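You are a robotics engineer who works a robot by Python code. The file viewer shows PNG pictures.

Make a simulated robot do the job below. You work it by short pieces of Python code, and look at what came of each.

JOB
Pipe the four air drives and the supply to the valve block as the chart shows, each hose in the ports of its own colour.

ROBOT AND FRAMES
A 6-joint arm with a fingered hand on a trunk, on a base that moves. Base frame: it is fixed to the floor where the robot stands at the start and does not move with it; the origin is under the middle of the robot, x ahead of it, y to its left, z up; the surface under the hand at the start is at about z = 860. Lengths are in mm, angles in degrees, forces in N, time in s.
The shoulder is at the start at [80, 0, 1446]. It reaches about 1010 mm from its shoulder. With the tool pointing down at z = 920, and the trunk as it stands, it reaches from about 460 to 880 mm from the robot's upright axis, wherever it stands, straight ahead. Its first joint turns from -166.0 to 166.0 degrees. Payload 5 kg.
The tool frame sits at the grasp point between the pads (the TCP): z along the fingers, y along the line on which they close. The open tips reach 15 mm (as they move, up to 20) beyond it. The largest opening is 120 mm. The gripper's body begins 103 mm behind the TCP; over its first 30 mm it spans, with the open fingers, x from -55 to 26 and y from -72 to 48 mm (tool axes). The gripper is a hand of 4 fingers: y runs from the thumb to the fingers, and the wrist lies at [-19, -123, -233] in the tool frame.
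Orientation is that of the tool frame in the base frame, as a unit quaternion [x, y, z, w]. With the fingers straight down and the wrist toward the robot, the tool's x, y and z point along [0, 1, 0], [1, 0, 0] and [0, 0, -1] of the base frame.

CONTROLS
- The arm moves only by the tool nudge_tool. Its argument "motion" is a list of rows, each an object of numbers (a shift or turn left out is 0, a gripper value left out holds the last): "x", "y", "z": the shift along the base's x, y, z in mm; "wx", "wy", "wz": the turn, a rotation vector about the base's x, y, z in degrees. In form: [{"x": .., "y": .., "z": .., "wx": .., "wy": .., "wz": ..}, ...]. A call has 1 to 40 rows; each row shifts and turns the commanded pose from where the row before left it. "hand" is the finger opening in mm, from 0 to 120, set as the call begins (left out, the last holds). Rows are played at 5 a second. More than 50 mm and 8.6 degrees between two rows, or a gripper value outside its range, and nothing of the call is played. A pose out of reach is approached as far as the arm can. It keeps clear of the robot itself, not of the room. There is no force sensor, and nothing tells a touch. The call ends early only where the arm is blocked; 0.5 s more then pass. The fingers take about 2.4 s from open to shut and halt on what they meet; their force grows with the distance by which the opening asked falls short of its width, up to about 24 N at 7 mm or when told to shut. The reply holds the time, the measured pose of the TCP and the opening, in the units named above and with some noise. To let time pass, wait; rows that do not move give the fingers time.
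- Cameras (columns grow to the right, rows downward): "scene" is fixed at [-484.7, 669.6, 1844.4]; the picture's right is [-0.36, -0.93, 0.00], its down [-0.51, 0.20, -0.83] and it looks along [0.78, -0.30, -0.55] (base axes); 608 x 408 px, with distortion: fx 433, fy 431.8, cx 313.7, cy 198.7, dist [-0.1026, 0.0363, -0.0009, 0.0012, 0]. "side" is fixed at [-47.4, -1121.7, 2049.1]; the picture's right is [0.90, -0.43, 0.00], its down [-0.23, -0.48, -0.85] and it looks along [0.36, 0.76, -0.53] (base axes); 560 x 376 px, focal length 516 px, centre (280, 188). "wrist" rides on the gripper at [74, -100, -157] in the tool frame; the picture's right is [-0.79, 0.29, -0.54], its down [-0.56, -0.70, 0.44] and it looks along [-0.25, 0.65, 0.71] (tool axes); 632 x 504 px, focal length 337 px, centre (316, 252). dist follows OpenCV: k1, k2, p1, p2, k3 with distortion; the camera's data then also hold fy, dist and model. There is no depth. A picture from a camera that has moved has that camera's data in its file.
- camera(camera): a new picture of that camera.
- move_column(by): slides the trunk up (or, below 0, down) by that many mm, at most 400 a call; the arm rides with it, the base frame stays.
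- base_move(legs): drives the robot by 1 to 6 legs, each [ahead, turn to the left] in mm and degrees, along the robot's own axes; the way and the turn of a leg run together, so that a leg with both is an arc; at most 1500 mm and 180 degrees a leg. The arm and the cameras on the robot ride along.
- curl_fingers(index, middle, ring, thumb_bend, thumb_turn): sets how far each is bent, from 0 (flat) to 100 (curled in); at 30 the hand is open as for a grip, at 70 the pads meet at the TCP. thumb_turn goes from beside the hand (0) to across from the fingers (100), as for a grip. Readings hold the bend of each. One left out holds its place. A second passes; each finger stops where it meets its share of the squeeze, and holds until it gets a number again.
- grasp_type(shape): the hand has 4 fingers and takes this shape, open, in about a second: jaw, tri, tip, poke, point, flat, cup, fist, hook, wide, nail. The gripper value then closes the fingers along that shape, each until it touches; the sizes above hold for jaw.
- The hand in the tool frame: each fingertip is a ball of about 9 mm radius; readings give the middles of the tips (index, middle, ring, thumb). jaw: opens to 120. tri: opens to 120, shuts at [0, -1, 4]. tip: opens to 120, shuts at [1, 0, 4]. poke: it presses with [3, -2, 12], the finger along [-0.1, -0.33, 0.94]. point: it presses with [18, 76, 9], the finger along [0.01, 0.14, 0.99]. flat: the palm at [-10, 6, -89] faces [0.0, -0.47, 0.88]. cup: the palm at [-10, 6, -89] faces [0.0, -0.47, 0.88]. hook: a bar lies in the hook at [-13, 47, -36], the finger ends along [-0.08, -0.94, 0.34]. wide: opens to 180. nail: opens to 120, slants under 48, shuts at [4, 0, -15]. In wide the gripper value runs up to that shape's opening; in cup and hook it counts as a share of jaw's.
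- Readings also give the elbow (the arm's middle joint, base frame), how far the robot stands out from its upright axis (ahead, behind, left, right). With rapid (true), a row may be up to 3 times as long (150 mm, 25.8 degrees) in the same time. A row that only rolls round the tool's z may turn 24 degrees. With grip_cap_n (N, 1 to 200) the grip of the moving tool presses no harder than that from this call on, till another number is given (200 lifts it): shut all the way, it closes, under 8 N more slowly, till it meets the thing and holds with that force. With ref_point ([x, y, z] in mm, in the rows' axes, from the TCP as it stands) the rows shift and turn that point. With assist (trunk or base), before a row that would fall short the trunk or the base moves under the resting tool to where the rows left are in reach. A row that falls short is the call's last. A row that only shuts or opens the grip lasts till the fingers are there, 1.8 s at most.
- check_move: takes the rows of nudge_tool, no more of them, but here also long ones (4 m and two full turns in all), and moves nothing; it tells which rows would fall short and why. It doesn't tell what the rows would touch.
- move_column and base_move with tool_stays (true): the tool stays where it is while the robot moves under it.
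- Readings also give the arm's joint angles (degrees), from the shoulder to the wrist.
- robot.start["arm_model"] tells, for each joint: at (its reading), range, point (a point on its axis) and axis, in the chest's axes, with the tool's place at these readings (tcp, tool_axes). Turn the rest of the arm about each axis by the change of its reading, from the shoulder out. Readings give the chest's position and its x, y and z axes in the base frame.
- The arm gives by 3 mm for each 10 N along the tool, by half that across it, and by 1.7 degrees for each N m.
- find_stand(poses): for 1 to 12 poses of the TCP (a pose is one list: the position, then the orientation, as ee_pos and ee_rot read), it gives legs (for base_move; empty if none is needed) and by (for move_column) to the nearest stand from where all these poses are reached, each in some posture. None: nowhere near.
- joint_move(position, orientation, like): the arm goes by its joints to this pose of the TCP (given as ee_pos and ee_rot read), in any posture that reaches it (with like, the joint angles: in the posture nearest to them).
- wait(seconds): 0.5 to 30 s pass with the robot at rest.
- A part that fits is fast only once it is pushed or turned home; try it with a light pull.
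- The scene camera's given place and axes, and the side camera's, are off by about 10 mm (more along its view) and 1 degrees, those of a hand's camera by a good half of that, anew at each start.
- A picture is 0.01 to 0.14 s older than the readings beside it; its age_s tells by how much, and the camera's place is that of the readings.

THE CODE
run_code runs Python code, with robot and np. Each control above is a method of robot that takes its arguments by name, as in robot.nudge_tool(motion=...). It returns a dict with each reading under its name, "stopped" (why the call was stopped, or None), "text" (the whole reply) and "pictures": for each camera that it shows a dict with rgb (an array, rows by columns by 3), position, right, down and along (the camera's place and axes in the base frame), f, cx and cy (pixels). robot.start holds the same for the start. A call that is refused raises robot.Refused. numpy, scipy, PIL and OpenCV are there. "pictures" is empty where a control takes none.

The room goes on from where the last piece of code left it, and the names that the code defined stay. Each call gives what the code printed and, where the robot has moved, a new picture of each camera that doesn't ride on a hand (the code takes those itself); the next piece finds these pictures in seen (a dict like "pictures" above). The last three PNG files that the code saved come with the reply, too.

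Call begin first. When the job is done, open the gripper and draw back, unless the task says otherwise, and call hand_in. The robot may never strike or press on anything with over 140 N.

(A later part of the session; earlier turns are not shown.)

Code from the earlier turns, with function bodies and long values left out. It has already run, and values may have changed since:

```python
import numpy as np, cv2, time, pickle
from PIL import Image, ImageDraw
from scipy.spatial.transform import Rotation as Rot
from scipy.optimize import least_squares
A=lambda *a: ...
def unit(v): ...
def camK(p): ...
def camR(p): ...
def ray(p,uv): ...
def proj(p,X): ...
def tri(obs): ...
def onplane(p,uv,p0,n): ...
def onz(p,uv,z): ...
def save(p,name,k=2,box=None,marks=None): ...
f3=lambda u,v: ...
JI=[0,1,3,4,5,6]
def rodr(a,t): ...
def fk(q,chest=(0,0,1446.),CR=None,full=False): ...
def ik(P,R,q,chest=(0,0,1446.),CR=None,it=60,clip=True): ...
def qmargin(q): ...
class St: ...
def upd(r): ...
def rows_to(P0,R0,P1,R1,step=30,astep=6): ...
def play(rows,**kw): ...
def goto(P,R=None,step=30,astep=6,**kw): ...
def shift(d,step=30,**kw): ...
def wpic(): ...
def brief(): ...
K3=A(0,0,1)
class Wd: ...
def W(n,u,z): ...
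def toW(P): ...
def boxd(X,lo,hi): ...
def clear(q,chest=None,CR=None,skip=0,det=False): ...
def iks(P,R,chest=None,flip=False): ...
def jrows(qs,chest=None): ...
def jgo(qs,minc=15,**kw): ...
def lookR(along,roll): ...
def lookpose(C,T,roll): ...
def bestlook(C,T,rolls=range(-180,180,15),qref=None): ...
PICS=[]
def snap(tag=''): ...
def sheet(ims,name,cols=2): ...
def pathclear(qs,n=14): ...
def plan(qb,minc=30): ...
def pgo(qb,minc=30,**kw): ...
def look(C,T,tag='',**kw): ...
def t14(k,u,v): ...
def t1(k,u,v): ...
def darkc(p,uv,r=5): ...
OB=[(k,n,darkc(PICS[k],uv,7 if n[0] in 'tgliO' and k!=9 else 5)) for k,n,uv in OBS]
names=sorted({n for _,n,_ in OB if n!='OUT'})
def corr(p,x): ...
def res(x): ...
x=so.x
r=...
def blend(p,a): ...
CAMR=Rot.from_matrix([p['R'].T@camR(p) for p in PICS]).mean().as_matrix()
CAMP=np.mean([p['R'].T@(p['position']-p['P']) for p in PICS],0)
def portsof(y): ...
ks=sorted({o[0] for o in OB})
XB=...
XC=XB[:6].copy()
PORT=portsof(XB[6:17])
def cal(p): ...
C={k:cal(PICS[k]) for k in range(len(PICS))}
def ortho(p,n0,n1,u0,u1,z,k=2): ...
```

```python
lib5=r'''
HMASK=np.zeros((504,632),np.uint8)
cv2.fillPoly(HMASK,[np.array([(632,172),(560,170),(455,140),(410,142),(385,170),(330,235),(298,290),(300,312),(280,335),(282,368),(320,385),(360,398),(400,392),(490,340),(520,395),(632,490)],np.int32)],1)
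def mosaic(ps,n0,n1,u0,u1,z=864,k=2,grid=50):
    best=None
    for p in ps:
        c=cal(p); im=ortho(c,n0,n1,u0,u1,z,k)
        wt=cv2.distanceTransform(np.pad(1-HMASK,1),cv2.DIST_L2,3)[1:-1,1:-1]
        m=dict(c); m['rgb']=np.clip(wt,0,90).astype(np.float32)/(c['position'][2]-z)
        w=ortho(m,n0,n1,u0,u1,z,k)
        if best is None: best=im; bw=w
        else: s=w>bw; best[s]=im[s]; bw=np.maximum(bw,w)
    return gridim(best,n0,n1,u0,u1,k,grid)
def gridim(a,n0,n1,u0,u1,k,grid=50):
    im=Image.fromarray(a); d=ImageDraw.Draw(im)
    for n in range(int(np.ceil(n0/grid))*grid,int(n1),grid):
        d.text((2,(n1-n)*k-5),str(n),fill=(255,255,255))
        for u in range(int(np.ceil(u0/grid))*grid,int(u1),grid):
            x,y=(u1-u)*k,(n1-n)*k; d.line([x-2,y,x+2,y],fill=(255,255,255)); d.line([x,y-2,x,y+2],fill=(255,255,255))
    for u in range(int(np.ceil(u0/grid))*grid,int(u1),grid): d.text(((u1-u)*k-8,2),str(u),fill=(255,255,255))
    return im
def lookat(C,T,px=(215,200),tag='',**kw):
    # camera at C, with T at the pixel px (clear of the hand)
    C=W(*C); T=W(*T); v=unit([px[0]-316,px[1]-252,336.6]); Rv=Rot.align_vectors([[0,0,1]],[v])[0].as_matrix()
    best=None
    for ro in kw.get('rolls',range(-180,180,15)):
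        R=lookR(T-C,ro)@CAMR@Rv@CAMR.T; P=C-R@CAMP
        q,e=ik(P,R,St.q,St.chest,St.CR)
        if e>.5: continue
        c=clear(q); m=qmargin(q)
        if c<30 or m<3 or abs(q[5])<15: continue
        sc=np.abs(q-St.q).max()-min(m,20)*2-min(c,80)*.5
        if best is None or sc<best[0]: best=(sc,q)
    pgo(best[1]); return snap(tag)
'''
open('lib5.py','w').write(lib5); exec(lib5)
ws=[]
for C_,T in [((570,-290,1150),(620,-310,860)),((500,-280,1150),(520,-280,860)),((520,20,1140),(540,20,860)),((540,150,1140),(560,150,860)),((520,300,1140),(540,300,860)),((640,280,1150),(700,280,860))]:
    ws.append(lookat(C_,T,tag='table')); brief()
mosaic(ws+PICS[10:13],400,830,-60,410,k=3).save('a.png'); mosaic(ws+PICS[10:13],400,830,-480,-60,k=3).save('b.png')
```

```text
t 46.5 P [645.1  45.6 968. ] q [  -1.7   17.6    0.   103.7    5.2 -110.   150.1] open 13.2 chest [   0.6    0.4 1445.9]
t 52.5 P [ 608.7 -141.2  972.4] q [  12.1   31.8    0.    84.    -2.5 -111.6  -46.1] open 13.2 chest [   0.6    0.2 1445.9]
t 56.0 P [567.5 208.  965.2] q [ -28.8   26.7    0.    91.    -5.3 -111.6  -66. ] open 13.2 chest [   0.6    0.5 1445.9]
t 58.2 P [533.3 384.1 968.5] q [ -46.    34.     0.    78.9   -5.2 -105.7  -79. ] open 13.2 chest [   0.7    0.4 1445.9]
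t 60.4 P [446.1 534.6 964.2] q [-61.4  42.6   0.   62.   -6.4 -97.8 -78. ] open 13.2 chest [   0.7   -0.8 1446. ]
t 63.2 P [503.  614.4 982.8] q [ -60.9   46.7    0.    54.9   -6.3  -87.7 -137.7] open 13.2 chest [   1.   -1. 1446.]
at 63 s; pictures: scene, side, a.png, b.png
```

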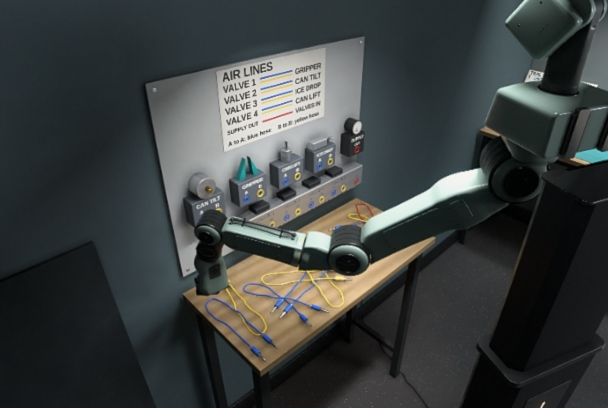

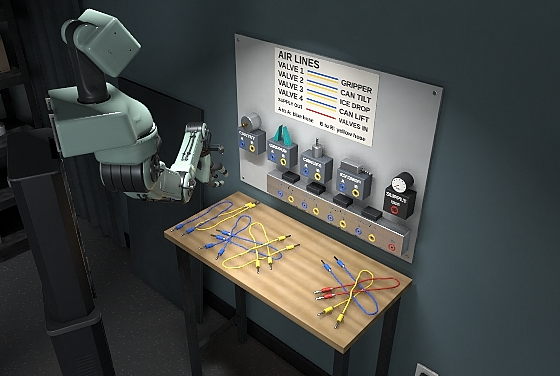

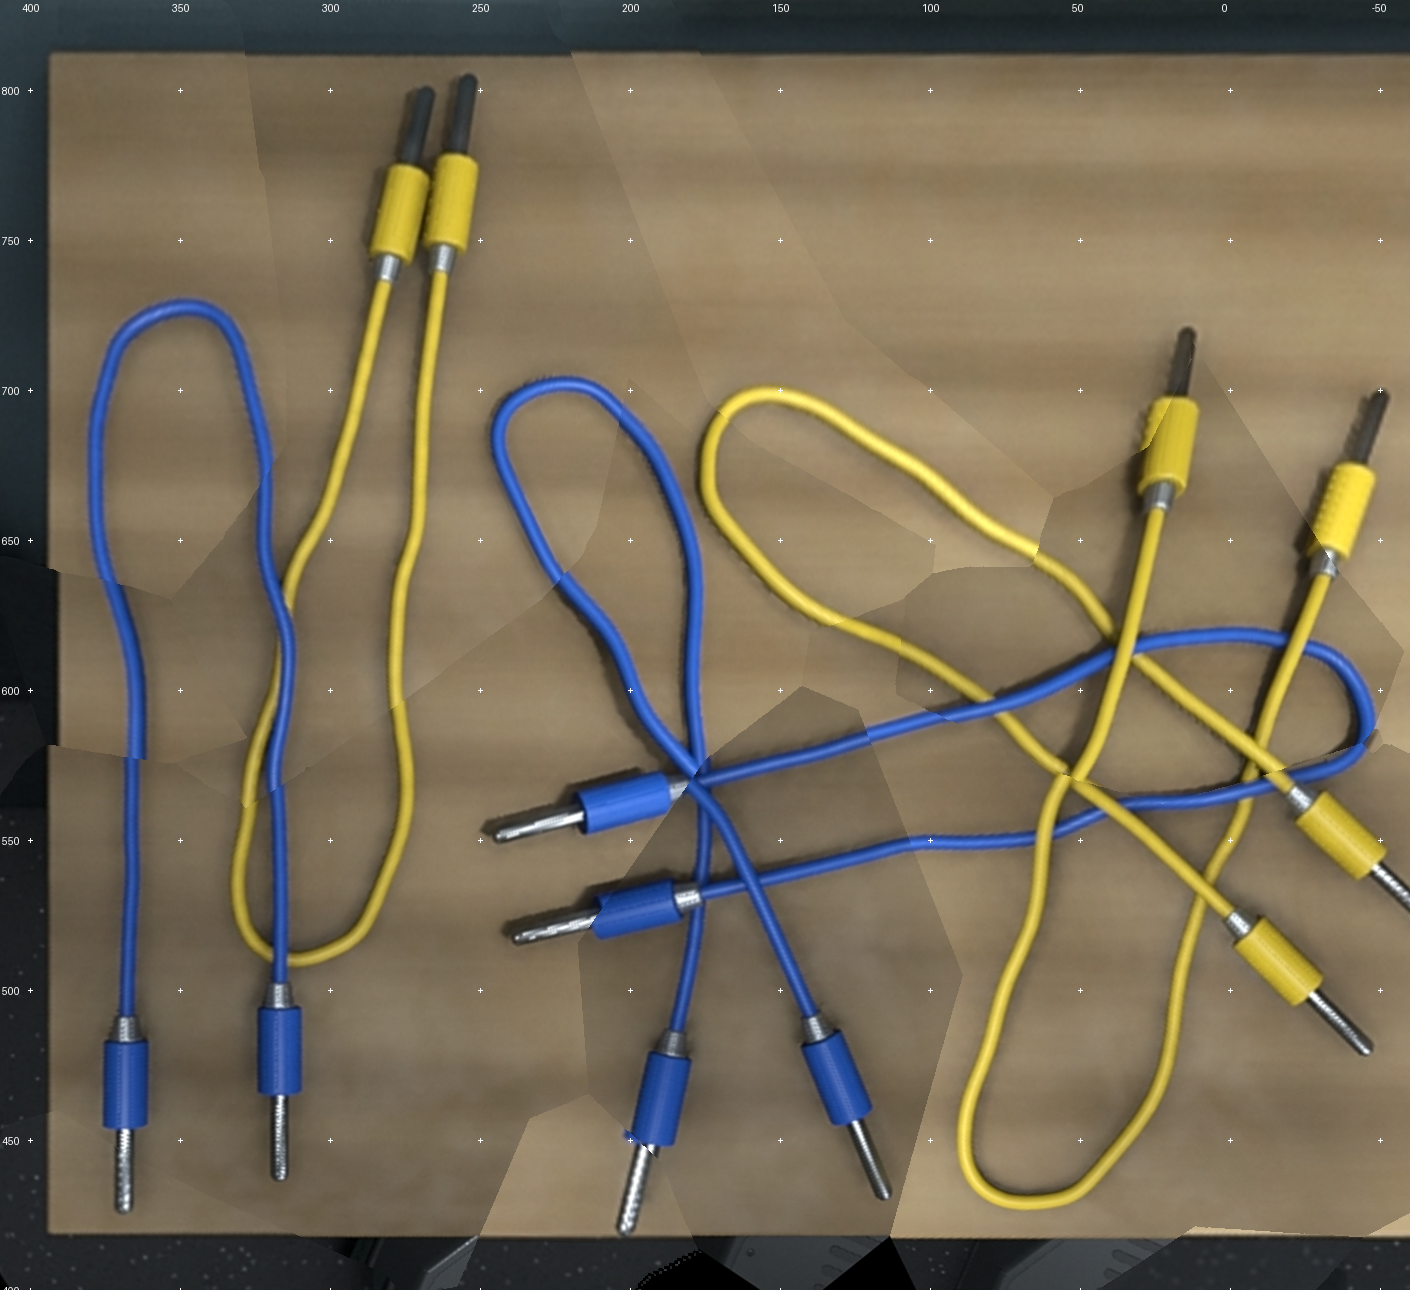

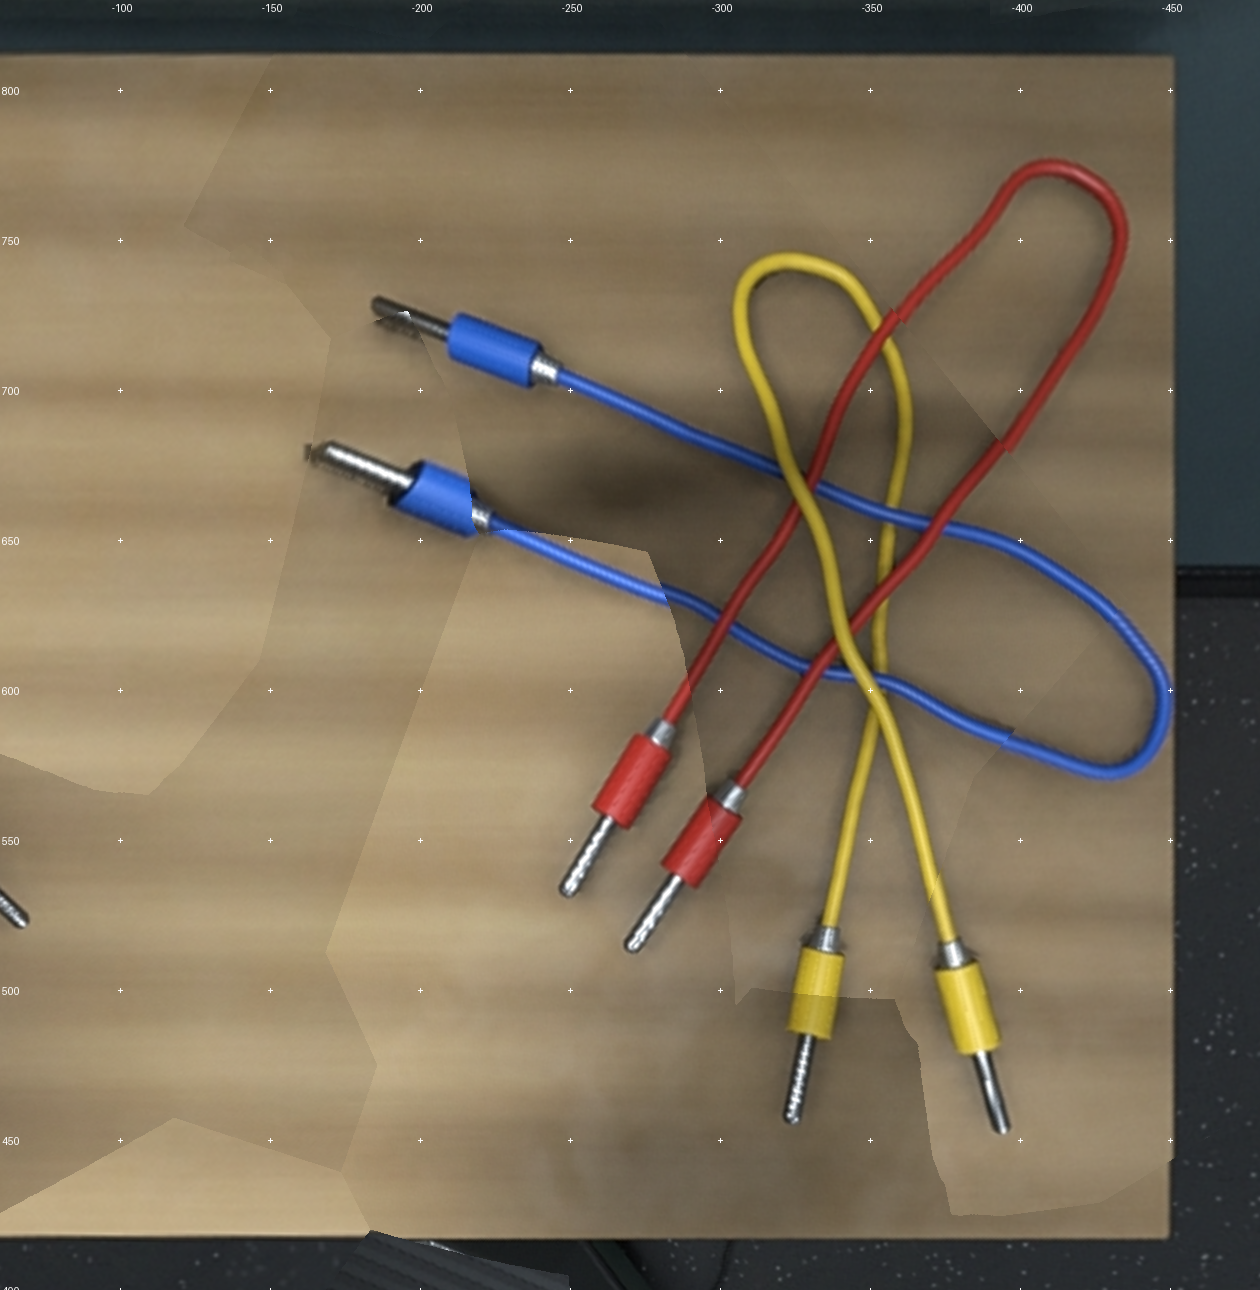

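```python
lib6=r'''
from scipy.ndimage import map_coordinates, gaussian_filter
from scipy.spatial import ConvexHull
class PG: R=7.2; L=28.; r=3.0; S=28.
def pj(c,X):
    v=(np.atleast_2d(X)-c['position'])@camR(c); return v[:,:2]/v[:,2:]*c['f']+[c['cx'],c['cy']]
def colf(rgb,col):
    a=rgb.astype(float)+6; r,g,b=a[...,0],a[...,1],a[...,2]; s=r+g+b
    if col=='y': return np.clip(((r+g)/2-b)/s*3-.35,0,1)
    if col=='b': return np.clip((b-(r+g)/2)/s*3,0,1)
    return np.clip((r-(g+b)/2)/s*3-.35,0,1.2)
def basis(d):
    a=unit(np.cross(d,[0.11,0.23,0.97] if abs(d[2])<.9 else [1,0,0])); return a,np.cross(d,a)
def contour(c,C,d,g=PG):
    # 3d outline points and outward 3d directions; kind 0 sleeve side,1 sleeve front,2 sleeve back,3 stem side,4 tip
    v=C-c['position']; vp=v-d*(v@d); D=np.linalg.norm(vp); e=vp/D; s=np.cross(d,e); X=[];N=[];Kd=[]
    for R_,ts,kd in((g.R,np.linspace(-g.L/2+2,g.L/2-2,14),0),(g.r,g.L/2+np.linspace(.14,.86,14)*g.S,3)):
        al=R_/D
        for sg in(1,-1):
            nn=sg*s*np.sqrt(1-al*al)-e*al
            for t in ts: X.append(C+d*t+nn*R_); N.append(nn); Kd.append(kd)
    for sg,kd in((1,1),(-1,2)):
        Cc=C+d*sg*g.L/2; vis=((c['position']-Cc)@d)*sg>0
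        for a in np.radians([-58,-50,-42,-34,34,42,50,58]+([] if vis else [-20,-8,8,20])):
            X.append(Cc+(g.R-.3)*(np.cos(a)*(e if vis else -e)+np.sin(a)*s)); N.append(d*sg); Kd.append(kd)
    Tc=C+d*(g.L/2+g.S-g.r); w=unit(Tc-c['position']); dp=unit(d-w*(d@w)); s2=np.cross(w,dp)
    for a in np.radians([-50,-30,-10,10,30,50]):
        nn=np.cos(a)*dp+np.sin(a)*s2; X.append(Tc+nn*g.r); N.append(nn); Kd.append(4)
    return np.array(X),np.array(N),np.array(Kd)
def edges(c,col,C,d,rng,mask=None,g=PG):
    X,N,Kd=contour(c,C,d,g); uv=pj(c,X); nn=pj(c,X+N*.3)-uv; nn/=np.linalg.norm(nn,axis=1)[:,None]
    if c.get('_col')!=col: c['_cf']=gaussian_filter(colf(c['rgb'],col),.5); c['_g']=[gaussian_filter(np.sqrt(c['rgb'][...,i].astype(float)),.6) for i in range(3)]; c['_col']=col
    ts=np.arange(-rng,rng+.01,.25); pts=uv[:,None]+nn[:,None]*ts[None,:,None]
    smp=lambda im,o: map_coordinates(im,[pts[...,1]+o*nn[:,None,1],pts[...,0]+o*nn[:,None,0]],order=1,mode='nearest')
    gc=(smp(c['_cf'],-.7)-smp(c['_cf'],.7))/.25
    gs=np.sqrt(sum((smp(im,-.7)-smp(im,.7))**2 for im in c['_g']))/2.
    G=np.where((Kd<3)[:,None],gc,gs)*np.exp(-.5*(ts/(rng*.8))**2)
    G0=np.where((Kd<3)[:,None],gc,gs)
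    i=G.argmax(1); off=np.zeros(len(i)); wt=np.zeros(len(i))
    for k in range(len(i)):
        sl=slice(max(0,i[k]-5),i[k]+6); gg=np.clip(G0[k,sl]-.5*G0[k,i[k]],0,None)
        if gg.sum()>0: off[k]=(gg*ts[sl]).sum()/gg.sum(); wt[k]=np.clip(G0[k,i[k]],0,1)
    wt[wt<.25]=0
    ok=(uv[:,0]>3)&(uv[:,0]<628)&(uv[:,1]>3)&(uv[:,1]<500); wt*=ok
    if mask is not None: wt*=1-mask[np.clip(uv[:,1].round().astype(int),0,503),np.clip(uv[:,0].round().astype(int),0,631)]
    return uv+nn*off[:,None],nn,wt,Kd
def fitplug(cs,col,C,d,prior=None,masks=None,rngs=(5,4,3,2,2),free=False):
    C=np.array(C,float); d=unit(d); masks=masks or [HMASK]*len(cs)
    class g: R=PG.R; L=PG.L; r=PG.r; S=PG.S
    for rg in rngs:
        E=[edges(c,col,C,d,rg,m,g) for c,m in zip(cs,masks)]; a,b=basis(d); g0=A(g.R,g.L,g.r,g.S)
        def f(x):
            C1=C+x[:3]; d1=unit(d+(a*x[3]+b*x[4])/40); o=[]
            if free: g.R,g.L,g.r,g.S=g0+x[5:9]
            for c,(e,nn,wt,Kd) in zip(cs,E):
                X,_,_=contour(c,C1,d1,g)
                if len(X)!=len(e): X,_,_=contour(c,C,d,g); X=X+x[:3]
                o.append(((pj(c,X)-e)*nn).sum(1)*wt/.5)
            o.append(x*.05)
            if prior: o.append(prior(C1,d1))
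            return np.concatenate(o)
        so=least_squares(f,np.zeros(9 if free else 5),loss='cauchy',diff_step=None,x_scale=1.,max_nfev=25); x=so.x; f(x)
        C=C+x[:3]; d=unit(d+(a*x[3]+b*x[4])/40)
    fitplug.E=E; fitplug.g=(g.R,g.L,g.r,g.S); fitplug.cost=so.cost/max(1,sum((e[2]>0).sum() for e in E)); fitplug.n=[int((e[2]>0).sum()) for e in E]
    return C,d
def overlay(c,C,d,k=6,half=55,E=None,extra=None):
    m=pj(c,C+d*14)[0]; box=[int(m[0]-half),int(m[1]-half),int(m[0]+half),int(m[1]+half)]
    im=save(c,None,k,box); dr=ImageDraw.Draw(im)
    for u in pj(c,contour(c,C,d)[0]):
        x,y=(u-box[:2]+.5)*k; dr.ellipse([x-1,y-1,x+1,y+1],fill=(255,0,255))
    if extra is not None:
        for u in pj(c,extra):
            x,y=(u-box[:2]+.5)*k; dr.line([x-4,y,x+4,y],fill=(0,255,0)); dr.line([x,y-4,x,y+4],fill=(0,255,0))
    return im
def hd(a,p=0):
    a,p=np.radians([a,p]); return W(np.cos(a)*np.cos(p),np.sin(a)*np.cos(p),np.sin(p))
def ang(d):
    w=toW(d); return np.degrees([np.arctan2(w[1],w[0]),np.arcsin(w[2])])
def sees(c,C):
    u=pj(c,C)[0]
    return (C-c['position'])@c['along']>0 and 25<u[0]<607 and 25<u[1]<479 and not HMASK[int(u[1]),int(u[0])]
'''
open('lib6.py','w').write(lib6); exec(lib6)
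CS=[cal(p) for p in PICS]
PL=dict(B1a=('b',470,368,180),B1b=('b',481,317,180),Y1a=('y',759,277,-13),Y1b=('y',762,259,-7),B2a=('b',464,189,166),B2b=('b',471,132,-156),B3a=('b',563,202,102),B3b=('b',527,198,104),
Y2a=('y',509,-16,-135),Y2b=('y',548,-37,-132),Y3a=('y',682,21,-10),Y3b=('y',660,-37,-20),B4a=('b',713,-225,67),B4b=('b',664,-204,66),Ra=('r',570,-271,149),Rb=('r',550,-294,146),Y4a=('y',500,-332,170),Y4b=('y',495,-382,-163))
ims=[]
for k,(col,n,u,a) in PL.items():
    C0=W(n,u,868.5); cs=[c for c in CS if sees(c,C0) and np.linalg.norm(C0-c['position'])<400]
    C1,d1=fitplug(cs,col,C0,hd(a,-4),free=len(cs)>2,prior=lambda C,d:A([(C[2]-868.5)/2]))
    print(k,len(cs),toW(C1),ang(d1),A(fitplug.g),round(fitplug.cost,2))
    ims.append(overlay(min(cs,key=lambda c:np.linalg.norm(C0-c['position'])),C1,d1,3,50))
sheet(ims,'a.png',6)
```

```text
B1a 2 [467.1  370.45 854.77] [177.32 -13.21] [ 7.2 28.   3.  28. ] 0.49
B1b 1 [479.91 317.04 862.08] [179.63   0.81] [ 7.2 28.   3.  28. ] 0.4
Y1a 5 [758.08 276.01 867.79] [-11.    -0.89] [ 8.52 25.47  3.21 29.46] 0.25
Y1b 5 [761.56 260.38 868.37] [-8.49 -2.22] [ 8.05 27.2   3.29 28.92] 0.28
B2a 2 [465.57 189.06 869.65] [163.88 -17.44] [ 7.2 28.   3.  28. ] 0.42
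B2b 1 [470.2  131.07 861.46] [-157.39    8.25] [ 7.2 28.   3.  28. ] 0.17
B3a 2 [561.91 204.18 868.29] [102.65 -18.1 ] [ 7.2 28.   3.  28. ] 0.44
B3b 2 [527.48 197.68 867.96] [103.3    2.45] [ 7.2 28.   3.  28. ] 0.39
Y2a 1 [510.06 -14.96 871.63] [-134.83   -1.48] [ 7.2 28.   3.  28. ] 0.2
Y2b 2 [550.74 -34.84 872.95] [-129.97  -13.69] [ 7.2 28.   3.  28. ] 0.35
Y3a 4 [679.68  23.26 869.94] [-12.63  -8.45] [ 7.57 26.88  3.16 29.03] 0.25
Y3b 6 [658.67 -35.04 868.74] [-19.38  -7.28] [ 7.51 27.14  4.4  30.91] 0.31
B4a 3 [ 707.68 -226.86  874.41] [67.66 -3.59] [ 6.87 26.02  3.09 30.33] 0.28
B4b 4 [ 662.47 -203.76  870.06] [ 61.99 -10.63] [ 7.07 27.01  1.19 26.07] 0.46
Ra 2 [ 570.09 -270.07  860.98] [147.99  -4.89] [ 7.2 28.   3.  28. ] 0.44
Rb 3 [ 549.6  -293.74  863.52] [146.28  -3.94] [ 7.17 27.39  1.48 29.18] 0.2
Traceback (most recent call last):
  File "code13", line 91, in <module>
    C1,d1=fitplug(cs,col,C0,hd(a,-4),free=len(cs)>2,prior=lambda C,d:A([(C[2]-868.5)/2]))
          ~~~~~~~^^^^^^^^^^^^^^^^^^^^^^^^^^^^^^^^^^^^^^^^^^^^^^^^^^^^^^^^^^^^^^^^^^^^^^^^
ValueError: operands could not be broadcast together with shapes (82,2) (86,2)
at 63 s; pictures: none, as the robot has not moved
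```

```python
lib6=lib6.replace("np.radians([-58,-50,-42,-34,34,42,50,58]+([] if vis else [-20,-8,8,20]))","np.radians([-62,-54,-46,-38,38,46,54,62]+([-58,-42,42,58] if vis else [-20,-8,8,20]))").replace("R=7.2; L=28.; r=3.0; S=28.","R=7.3; L=27.; r=3.1; S=29.")
open('lib6.py','w').write(lib6); exec(lib6)
lib7=r'''
TIPM=A(1.1,-0.5,4.4); TIPY=unit([3.0,34.8,0.6])
def toolframe(th):
    # columns: plug direction, pinch line, third; in tool axes
    y=TIPY; x=A(np.cos(np.radians(th)),0,np.sin(np.radians(th))); x=unit(x-y*(x@y)); return np.array([x,y,np.cross(x,y)]).T
def grasp_pose(G,head,th=30,roll=0):
    x=hd(head); z=-K3; y=np.cross(z,x); Rw=rodr(x,np.radians(roll))@np.array([x,y,z]).T
    R=Rw@toolframe(th).T; return G-R@TIPM,R
'''
open('lib7.py','w').write(lib7); exec(lib7)
for cz in (1446,1540):
  ch=A(0,0,cz); print('chest',cz)
  for k,(col,n,u,a) in PL.items():
    P,R=grasp_pose(W(n,u,870),a,30); s=iks(P,R,ch)
    print(k,[(q[JI].round().astype(int).tolist(),int(clear(q,ch,skip=7))) for q in s])
  for k in ['IN','v3A','v1A','OUT','liftA','tiltA']:
    P,R=grasp_pose(PORT[k]-Wd.n*15,0,33); s=iks(P,R,ch)
    print(k,[(q[JI].round().astype(int).tolist(),int(clear(q,ch,skip=7))) for q in s])
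```

```text
chest 1446
B1a [([-51, 33, 55, 45, -90, -48], 42)]
B1b [([-46, 30, 59, 45, -94, -51], 42)]
Y1a []
Y1b []
B2a [([-31, 15, 82, 45, -101, -45], 42)]
B2b []
B3a [([-35, 3, 98, 23, -62, 12], 42)]
B3b [([-35, -2, 103, 25, -64, 10], 42)]
Y2a []
Y2b []
Y3a [([-45, 24, 68, -45, -93, 134], 42), ([-45, 24, 68, 135, 93, -46], 42)]
Y3b [([-40, 23, 71, -45, -98, 138], 42), ([-40, 23, 71, 135, 98, -42], 42)]
B4a [([5, 24, 70, 29, -58, 2], 36)]
B4b [([6, 15, 83, 27, -61, 5], 42)]
Ra []
Rb []
Y4a []
Y4b []
IN [([-1, 32, 75, -27, -68, 85], 4), ([-1, 32, 75, 153, 68, -95], 4)]
v3A [([-26, 26, 86, -39, -85, 103], 4), ([-26, 26, 86, 141, 85, -77], 4)]
v1A [([-50, 35, 70, -46, -96, 124], 4), ([-50, 35, 70, 134, 96, -56], 4)]
OUT [([-2, 39, 88, -25, -87, 77], 7)]
liftA [([-39, 36, 93, -46, -106, 99], 7), ([-39, 36, 93, 134, 106, -81], 7)]
tiltA [([-64, 61, 42, -48, -106, 135], 18), ([-64, 61, 42, 132, 106, -46], 18)]
chest 1540
B1a []
B1b [([-46, 39, 26, 46, -77, -68], 42)]
Y1a []
Y1b []
B2a [([-31, 17, 63, 44, -89, -57], 42)]
B2b [([-33, 37, 29, 31, -100, -93], 42)]
B3a [([-35, 4, 81, 28, -48, 3], 42)]
B3b [([-35, -1, 87, 29, -49, 1], 42)]
Y2a []
Y2b []
Y3a [([-45, 29, 45, -46, -80, 148], 42), ([-45, 29, 45, 134, 80, -32], 42)]
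Y3b [([-40, 27, 49, -45, -85, 151], 42)]
B4a [([5, 27, 47, 38, -42, -12], 36)]
B4b [([6, 17, 64, 34, -47, -6], 42)]
Ra []
Rb []
Y4a []
Y4b []
IN [([-1, 31, 60, -31, -55, 94], 4), ([-1, 31, 60, 149, 55, -86], 4)]
v3A [([-26, 24, 73, -41, -74, 113], 4), ([-26, 24, 73, 139, 74, -67], 4)]
v1A [([-50, 35, 54, -46, -85, 136], 4), ([-50, 35, 54, 134, 85, -44], 4)]
OUT [([-2, 33, 81, -26, -76, 82], 7), ([-2, 33, 81, 154, 76, -98], 7)]
liftA [([-39, 30, 86, -44, -97, 108], 7), ([-39, 30, 86, 136, 97, -72], 7)]
tiltA [([-64, 62, 25, -46, -94, 147], 18), ([-64, 62, 25, 134, 94, -33], 18)]
at 63 s; pictures: none, as the robot has not moved
```

```python
for k,(col,n,u,a) in PL.items():
    o=[]
    for cz in (1250,1350,1400,1446,1500,1555):
        ch=A(0,0,cz); P,R=grasp_pose(W(n,u,870),a,30); s=[q for q in iks(P,R,ch) if q[5]<0]
        if s: o.append((cz,int(qmargin(s[0])),int(clear(s[0],ch,skip=7))))
    ch=A(0,0,1500); q,e=ik(P,R,[0,30,0,60,0,-90,0],ch,clip=False)
    print(k,o,q[JI].round(),round(e))
```

```text
B1a [(1250, 4, 42), (1350, 13, 42), (1400, 19, 42), (1446, 25, 42), (1500, 33, 42)] [-51.  36.  39.  46. -81. -57.] 0
B1b [(1250, 0, 42), (1350, 9, 42), (1400, 14, 42), (1446, 20, 42), (1500, 28, 42)] [-46.  33.  45.  45. -86. -59.] 0
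Y1a [] [-61.  50.  22. -36. -90. 162.] 111
Y1b [(1250, 14, -28)] [-60.  50.  21. -39. -84. 158.] 89
B2a [(1350, 3, 42), (1400, 9, 42), (1446, 14, 42), (1500, 20, 42), (1555, 28, 42)] [-31.  16.  72.  45. -94. -52.] 0
B2b [(1500, 5, 42)] [ -33.   32.   46.   33. -110.  -86.] 0
B3a [(1250, 22, 42), (1350, 35, 42), (1400, 42, 42), (1446, 48, 42), (1500, 57, 42), (1555, 68, 42)] [-35.   3.  89.  26. -54.   7.] 0
B3b [(1250, 20, 42), (1350, 30, 42), (1400, 37, 42), (1446, 43, 42), (1500, 52, 42), (1555, 63, 42)] [-35.  -2.  94.  27. -55.   5.] 0
Y2a [(1500, 9, 10)] [ -25.   50.   12.   12. -105. -120.] 0
Y2b [] [ -24.   50.   15.    9. -108. -123.] 36
Y3a [(1250, 1, 42), (1350, 10, 42), (1400, 16, 42), (1446, 21, 42), (1500, 28, 42), (1555, 20, 42)] [-45.  26.  57. -45. -86. 142.] 0
Y3b [(1350, 6, 42), (1400, 11, 42), (1446, 17, 42), (1500, 24, 42), (1555, 18, 42)] [-40.  24.  60. -44. -91. 145.] 0
B4a [(1250, 30, 36), (1350, 43, 36), (1400, 50, 36), (1446, 57, 36), (1500, 56, 36), (1555, 39, 36)] [  5.  25.  58.  33. -49.  -5.] 0
B4b [(1250, 26, 42), (1350, 39, 42), (1400, 47, 42), (1446, 53, 42), (1500, 61, 42), (1555, 58, 42)] [  6.  15.  73.  30. -53.  -1.] 0
Ra [(1350, 2, 42)] [ 14.  49.  19.  33. -96. -87.] 57
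Rb [(1350, 1, 42), (1400, 13, 42)] [ 17.  47.  22.  33. -98. -86.] 49
Y4a [] [  17.   48.   22.   20. -109. -106.] 65
Y4b [] [  14.   54.   12.    4. -105. -130.] 72
at 63 s; pictures: none, as the robot has not moved
```

```python
def Rz(a): return rodr(K3,np.radians(a))
def reach(P,R,bn,bu,hdg,czs=(1300,1350,1400,1450,1500,1555)):
    best=(-99,0)
    for cz in czs:
        ch=W(bn,bu,cz)
        for s in ([0,30,0,60,0,-90,0],[0,30,0,60,-40,-90,130],[0,30,0,60,30,-90,-110]):
            q,e=ik(P,R,s,ch,Rz(hdg),it=30)
            if e<.5 and q[5]<0:
                m=min(qmargin(q),clear(q,ch,Rz(hdg),skip=7)+5)
                if m>best[0]: best=(int(m),cz)
                break
    return best
for bn,bu in((80,0),(130,0),(130,-80),(100,-150),(100,150)):
    print(bn,bu,{k:reach(*grasp_pose(W(n,u,870),a,30),bn,bu,23.3) for k,(col,n,u,a) in PL.items()})
    print({k:reach(*grasp_pose(PORT[k]-Wd.n*40,0,33),bn,bu,23.3,(1450,1555)) for k in ['IN','v3A','v2A','v1A','OUT','liftA','gripA','tiltA']})
save(seen['scene'],'a.png',4,(150,250,608,408)); save(seen['side'],'b.png',4,(0,200,420,376))
```

```text
80 0 {'B1a': (34, 1555), 'B1b': (29, 1555), 'Y1a': (-17, 1300), 'Y1b': (-23, 1300), 'B2a': (22, 1555), 'B2b': (4, 1555), 'B3a': (47, 1555), 'B3b': (47, 1555), 'Y2a': (-99, 0), 'Y2b': (-23, 1555), 'Y3a': (28, 1555), 'Y3b': (25, 1555), 'B4a': (41, 1555), 'B4b': (47, 1555), 'Ra': (7, 1450), 'Rb': (6, 1450), 'Y4a': (-99, 0), 'Y4b': (-99, 0)}
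{'IN': (34, 1555), 'v3A': (34, 1555), 'v2A': (29, 1555), 'v1A': (22, 1555), 'OUT': (35, 1555), 'liftA': (13, 1555), 'gripA': (5, 1555), 'tiltA': (2, 1555)}
130 0 {'B1a': (33, 1555), 'B1b': (28, 1555), 'Y1a': (-17, 1350), 'Y1b': (-23, 1350), 'B2a': (22, 1555), 'B2b': (2, 1555), 'B3a': (47, 1555), 'B3b': (45, 1555), 'Y2a': (-99, 0), 'Y2b': (-99, 0), 'Y3a': (27, 1555), 'Y3b': (24, 1555), 'B4a': (41, 1555), 'B4b': (47, 1555), 'Ra': (9, 1500), 'Rb': (9, 1500), 'Y4a': (-99, 0), 'Y4b': (-99, 0)}
{'IN': (34, 1555), 'v3A': (34, 1555), 'v2A': (27, 1555), 'v1A': (18, 1555), 'OUT': (34, 1555), 'liftA': (10, 1555), 'gripA': (0, 1555), 'tiltA': (-99, 0)}
130 -80 {'B1a': (41, 1555), 'B1b': (36, 1555), 'Y1a': (-17, 1350), 'Y1b': (-23, 1350), 'B2a': (31, 1555), 'B2b': (9, 1555), 'B3a': (47, 1555), 'B3b': (47, 1555), 'Y2a': (-99, 0), 'Y2b': (-99, 0), 'Y3a': (20, 1555), 'Y3b': (17, 1555), 'B4a': (41, 1555), 'B4b': (47, 1555), 'Ra': (14, 1555), 'Rb': (13, 1555), 'Y4a': (8, 1555), 'Y4b': (-99, 0)}
{'IN': (34, 1555), 'v3A': (31, 1555), 'v2A': (20, 1555), 'v1A': (14, 1555), 'OUT': (30, 1555), 'liftA': (5, 1555), 'gripA': (-99, 0), 'tiltA': (-99, 0)}
100 -150 {'B1a': (42, 1500), 'B1b': (36, 1555), 'Y1a': (-99, 0), 'Y1b': (-99, 0), 'B2a': (38, 1555), 'B2b': (16, 1555), 'B3a': (47, 1555), 'B3b': (47, 1555), 'Y2a': (2, 1555), 'Y2b': (-23, 1555), 'Y3a': (14, 1500), 'Y3b': (10, 1555), 'B4a': (41, 1555), 'B4b': (47, 1555), 'Ra': (15, 1555), 'Rb': (13, 1555), 'Y4a': (5, 1555), 'Y4b': (10, 1555)}
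{'IN': (34, 1555), 'v3A': (26, 1555), 'v2A': (18, 1555), 'v1A': (15, 1555), 'OUT': (26, 1555), 'liftA': (3, 1555), 'gripA': (0, 1555), 'tiltA': (10, 1555)}
100 150 {'B1a': (19, 1555), 'B1b': (14, 1555), 'Y1a': (-17, 1350), 'Y1b': (-23, 1300), 'B2a': (8, 1555), 'B2b': (-99, 0), 'B3a': (47, 1555), 'B3b': (46, 1555), 'Y2a': (-99, 0), 'Y2b': (-99, 0), 'Y3a': (42, 1555), 'Y3b': (39, 1555), 'B4a': (41, 1500), 'B4b': (47, 1500), 'Ra': (-99, 0), 'Rb': (-99, 0), 'Y4a': (-99, 0), 'Y4b': (-99, 0)}
{'IN': (34, 1555), 'v3A': (34, 1555), 'v2A': (34, 1555), 'v1A': (31, 1555), 'OUT': (35, 1555), 'liftA': (22, 1555), 'gripA': (11, 1555), 'tiltA': (3, 1555)}
at 63 s; pictures: a.png, b.png
```

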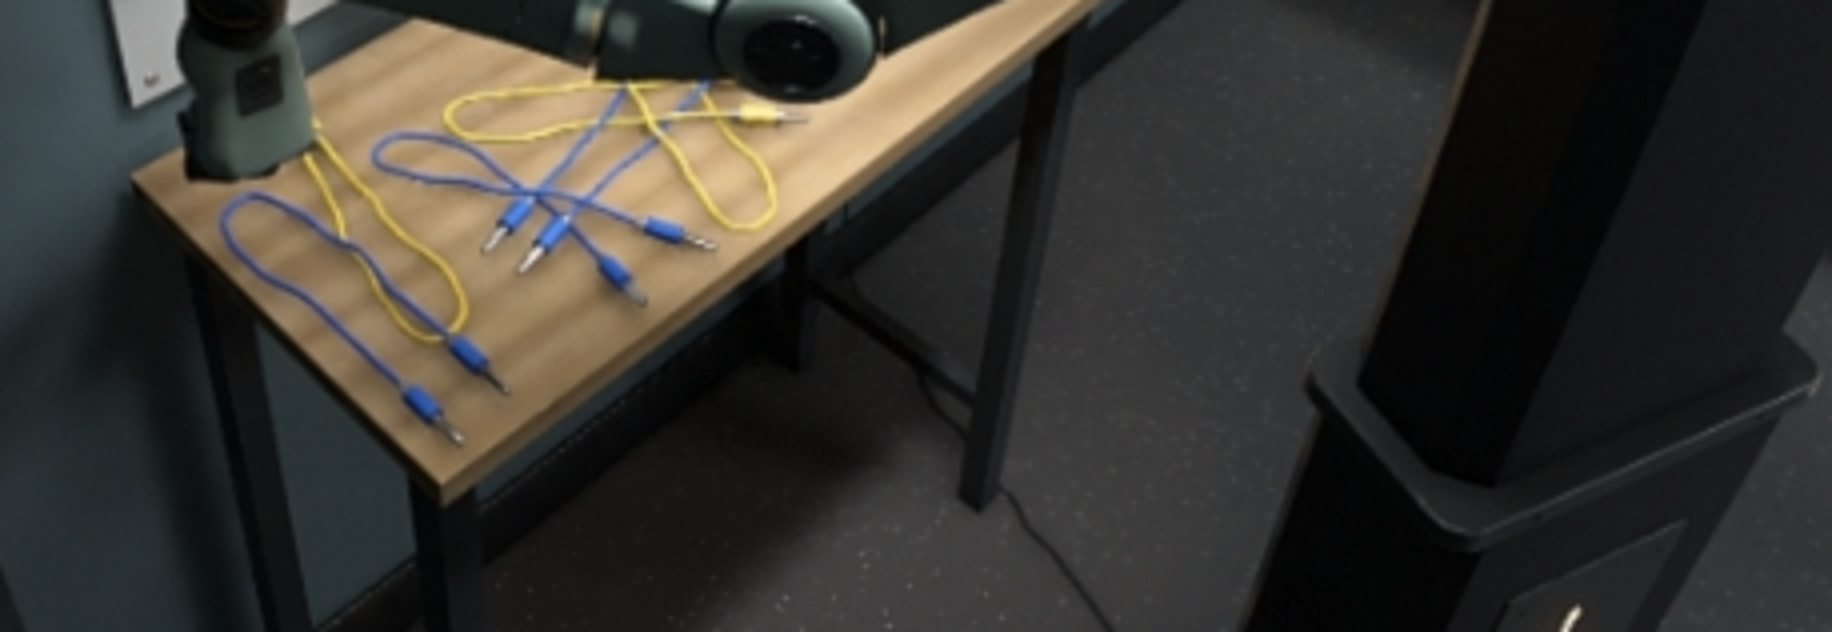

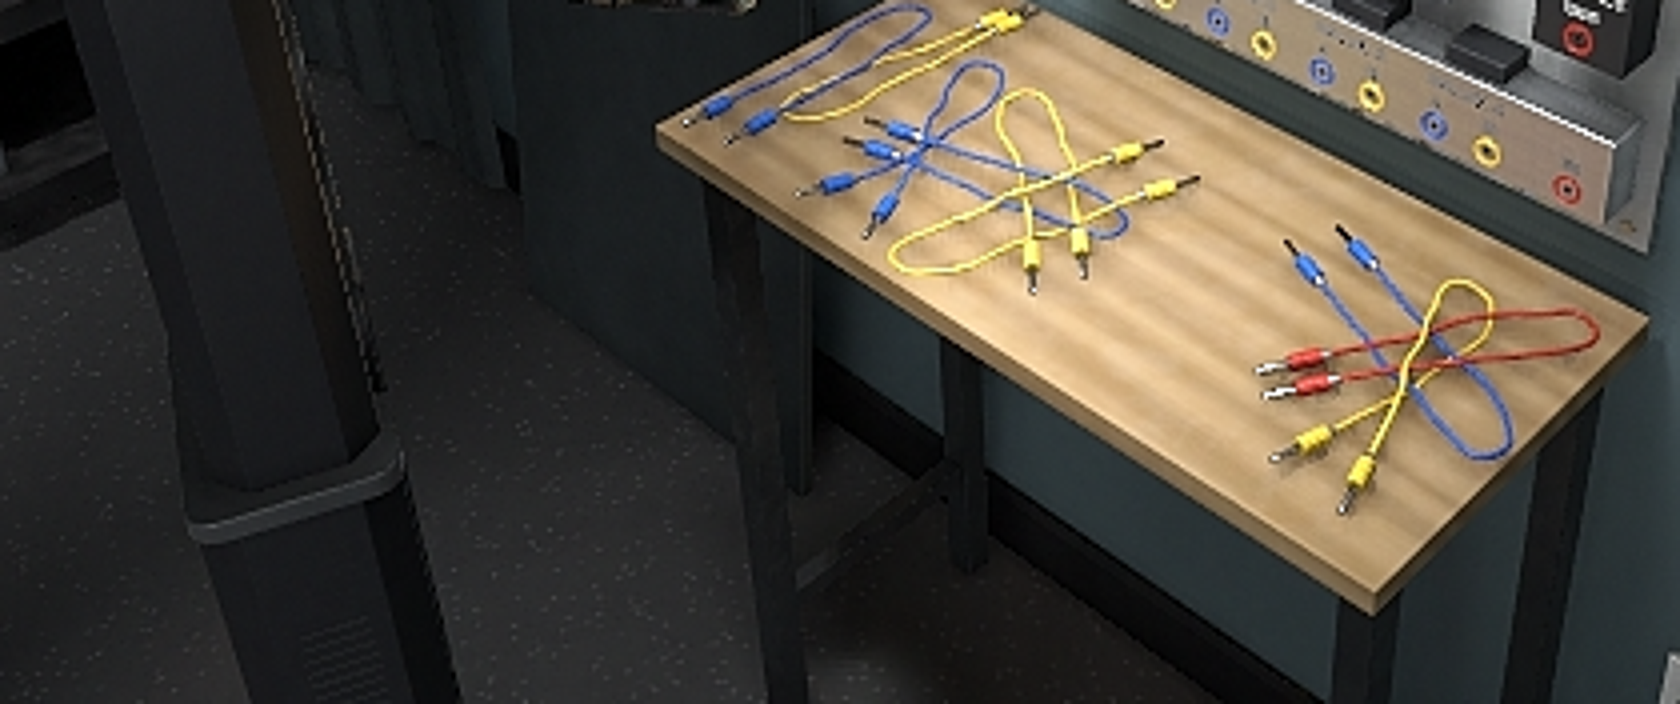

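```python
r=upd(robot.move_column(by=60)); brief()
lib8=r'''
def solve(P,R,skip=0,qref=None):
    qref=St.q if qref is None else qref
    s=[q for q in iks(P,R) if q[5]<0]
    if not s: return None
    return min(s,key=lambda q:np.abs(q-qref).max())
def fine(P,R,tol=.5,n=2,step=15):
    for i in range(n):
        goto(P,R,step=step,astep=4); upd(robot.wait(seconds=.5))
        if np.linalg.norm(St.P-P)<tol*2: break
def tips():
    t=np.array(St.r['fingertips']); return t
def zprior(C,d):
    # resting on the table: level, or nose down
    p=np.arcsin(d[2]); return A([(C[2]-(867.3+13.5*abs(np.sin(p))))/1.0, max(0,abs(np.degrees(p)+4.5)-5)/2])
def hover(G,head,th=30,h=70,op=32):
    P,R=grasp_pose(G+K3*h,head,th); q=solve(P,R); pgo(q,hand=op); return snap('hover')
'''
open('lib8.py','w').write(lib8); exec(lib8)
C0=W(679.7,23.3,869.9); d0=hd(-12.6,-8)
w1=hover(C0,-12.6); brief(); print(tips())
goto(*grasp_pose(C0+K3*28,-12.6,30)); w2=snap(); brief()
cs=[cal(w1),cal(w2)]
C1,d1=fitplug(cs,'y',C0,d0,prior=zprior); print(toW(C1),ang(d1),fitplug.cost,fitplug.n)
sheet([save(w1,None,1),save(w2,None,1),overlay(cs[0],C1,d1,5),overlay(cs[1],C1,d1,5)],'a.png')
```

```text
t 64.4 P [ 503.3  614.1 1041.3] q [ -60.9   46.6    0.    55.    -6.3  -87.7 -137.7] open 13.2 chest [  -0.     0.9 1505.5]
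t 74.4 P [612.6 288.1 944. ] q [-45.3  25.5   0.   68.5 -45.2 -96.6 135.6] open 28.3 chest [  -1.5    0.1 1505.5]
[[  0.9  25.1   4.6]
 [-11.   -4.1 -55.5]
 [-32.3  -7.7 -64.9]
 [  0.  -26.2   3.9]]
t 75.7 P [611.7 289.6 899.5] q [-45.4  26.    0.   60.2 -44.7 -90.6 141. ] open 28.3 chest [  -1.4    0.1 1505.5]
[678.82  25.2  875.63] [-12.7   -8.76] 0.2152770352576373 [30, 32]
at 76 s; pictures: scene, side, a.png
```

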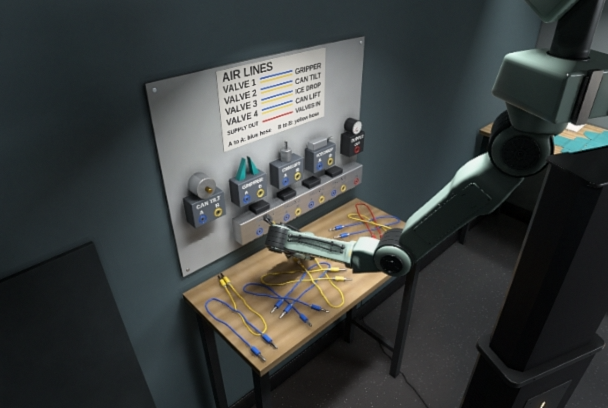

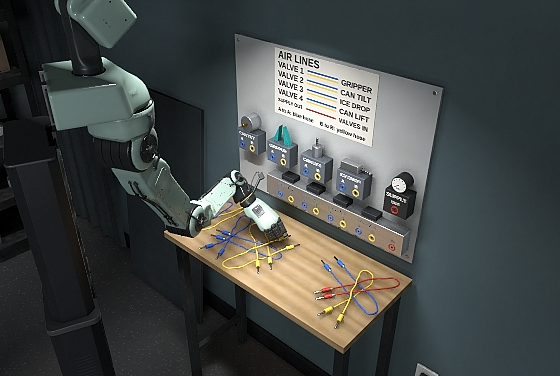

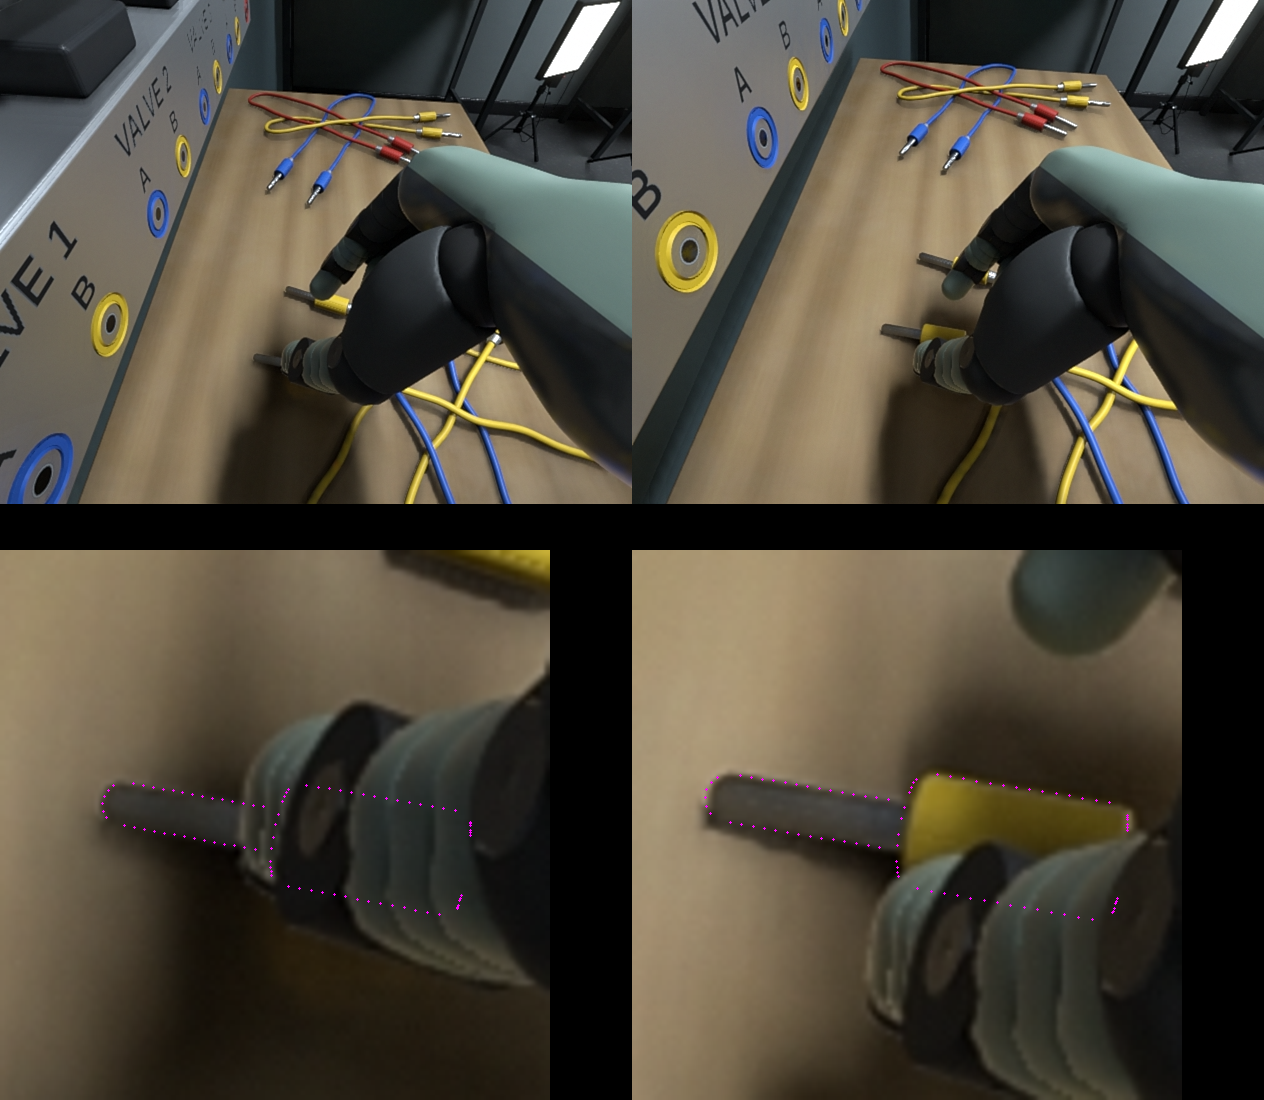

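```python
lib6=lib6.replace("o.append(((pj(c,X)-e)*nn).sum(1)*wt/.5)","r_=((pj(c,X)-e)*nn).sum(1)/.5; o.append(np.sign(r_)*np.sqrt(np.log1p(r_**2))*wt)").replace("loss='cauchy',","")
open('lib6.py','w').write(lib6); exec(lib6)
goto(*grasp_pose(C0+K3*35-hd(-12.6)*35,-12.6,30)); w3=snap(); brief()
cs=[cal(w3)]
C1,d1=fitplug(cs,'y',C0,d0,prior=zprior); print(toW(C1),ang(d1),fitplug.cost,fitplug.n)
cs2=[cal(w3),cal(w2),CS[6],CS[11],CS[10]]
C2,d2=fitplug(cs2,'y',C0,d0,free=True); print(toW(C2),ang(d2),fitplug.cost,fitplug.n,fitplug.g)
sheet([save(w3,None,1),overlay(cs[0],C1,d1,6,45),overlay(CS[6],C2,d2,6,45),overlay(cs[0],C2,d2,6,45)],'a.png')
```

```text
t 77.0 P [578.4 282.4 909.6] q [-47.5  21.2   0.   69.5 -44.7 -95.6 139.7] open 28.3 chest [  -1.6    0.  1505.5]
[680.12  22.77 869.35] [-12.05  -7.98] 0.17534665887722686 [85]
[680.18  23.03 870.21] [-12.55  -8.82] 0.2286247331117535 [85, 34, 86, 86, 86] (np.float64(7.411819521393085), np.float64(27.226584553745372), np.float64(3.089680145611287), np.float64(28.771455239214628))
at 77 s; pictures: scene, side, a.png
```

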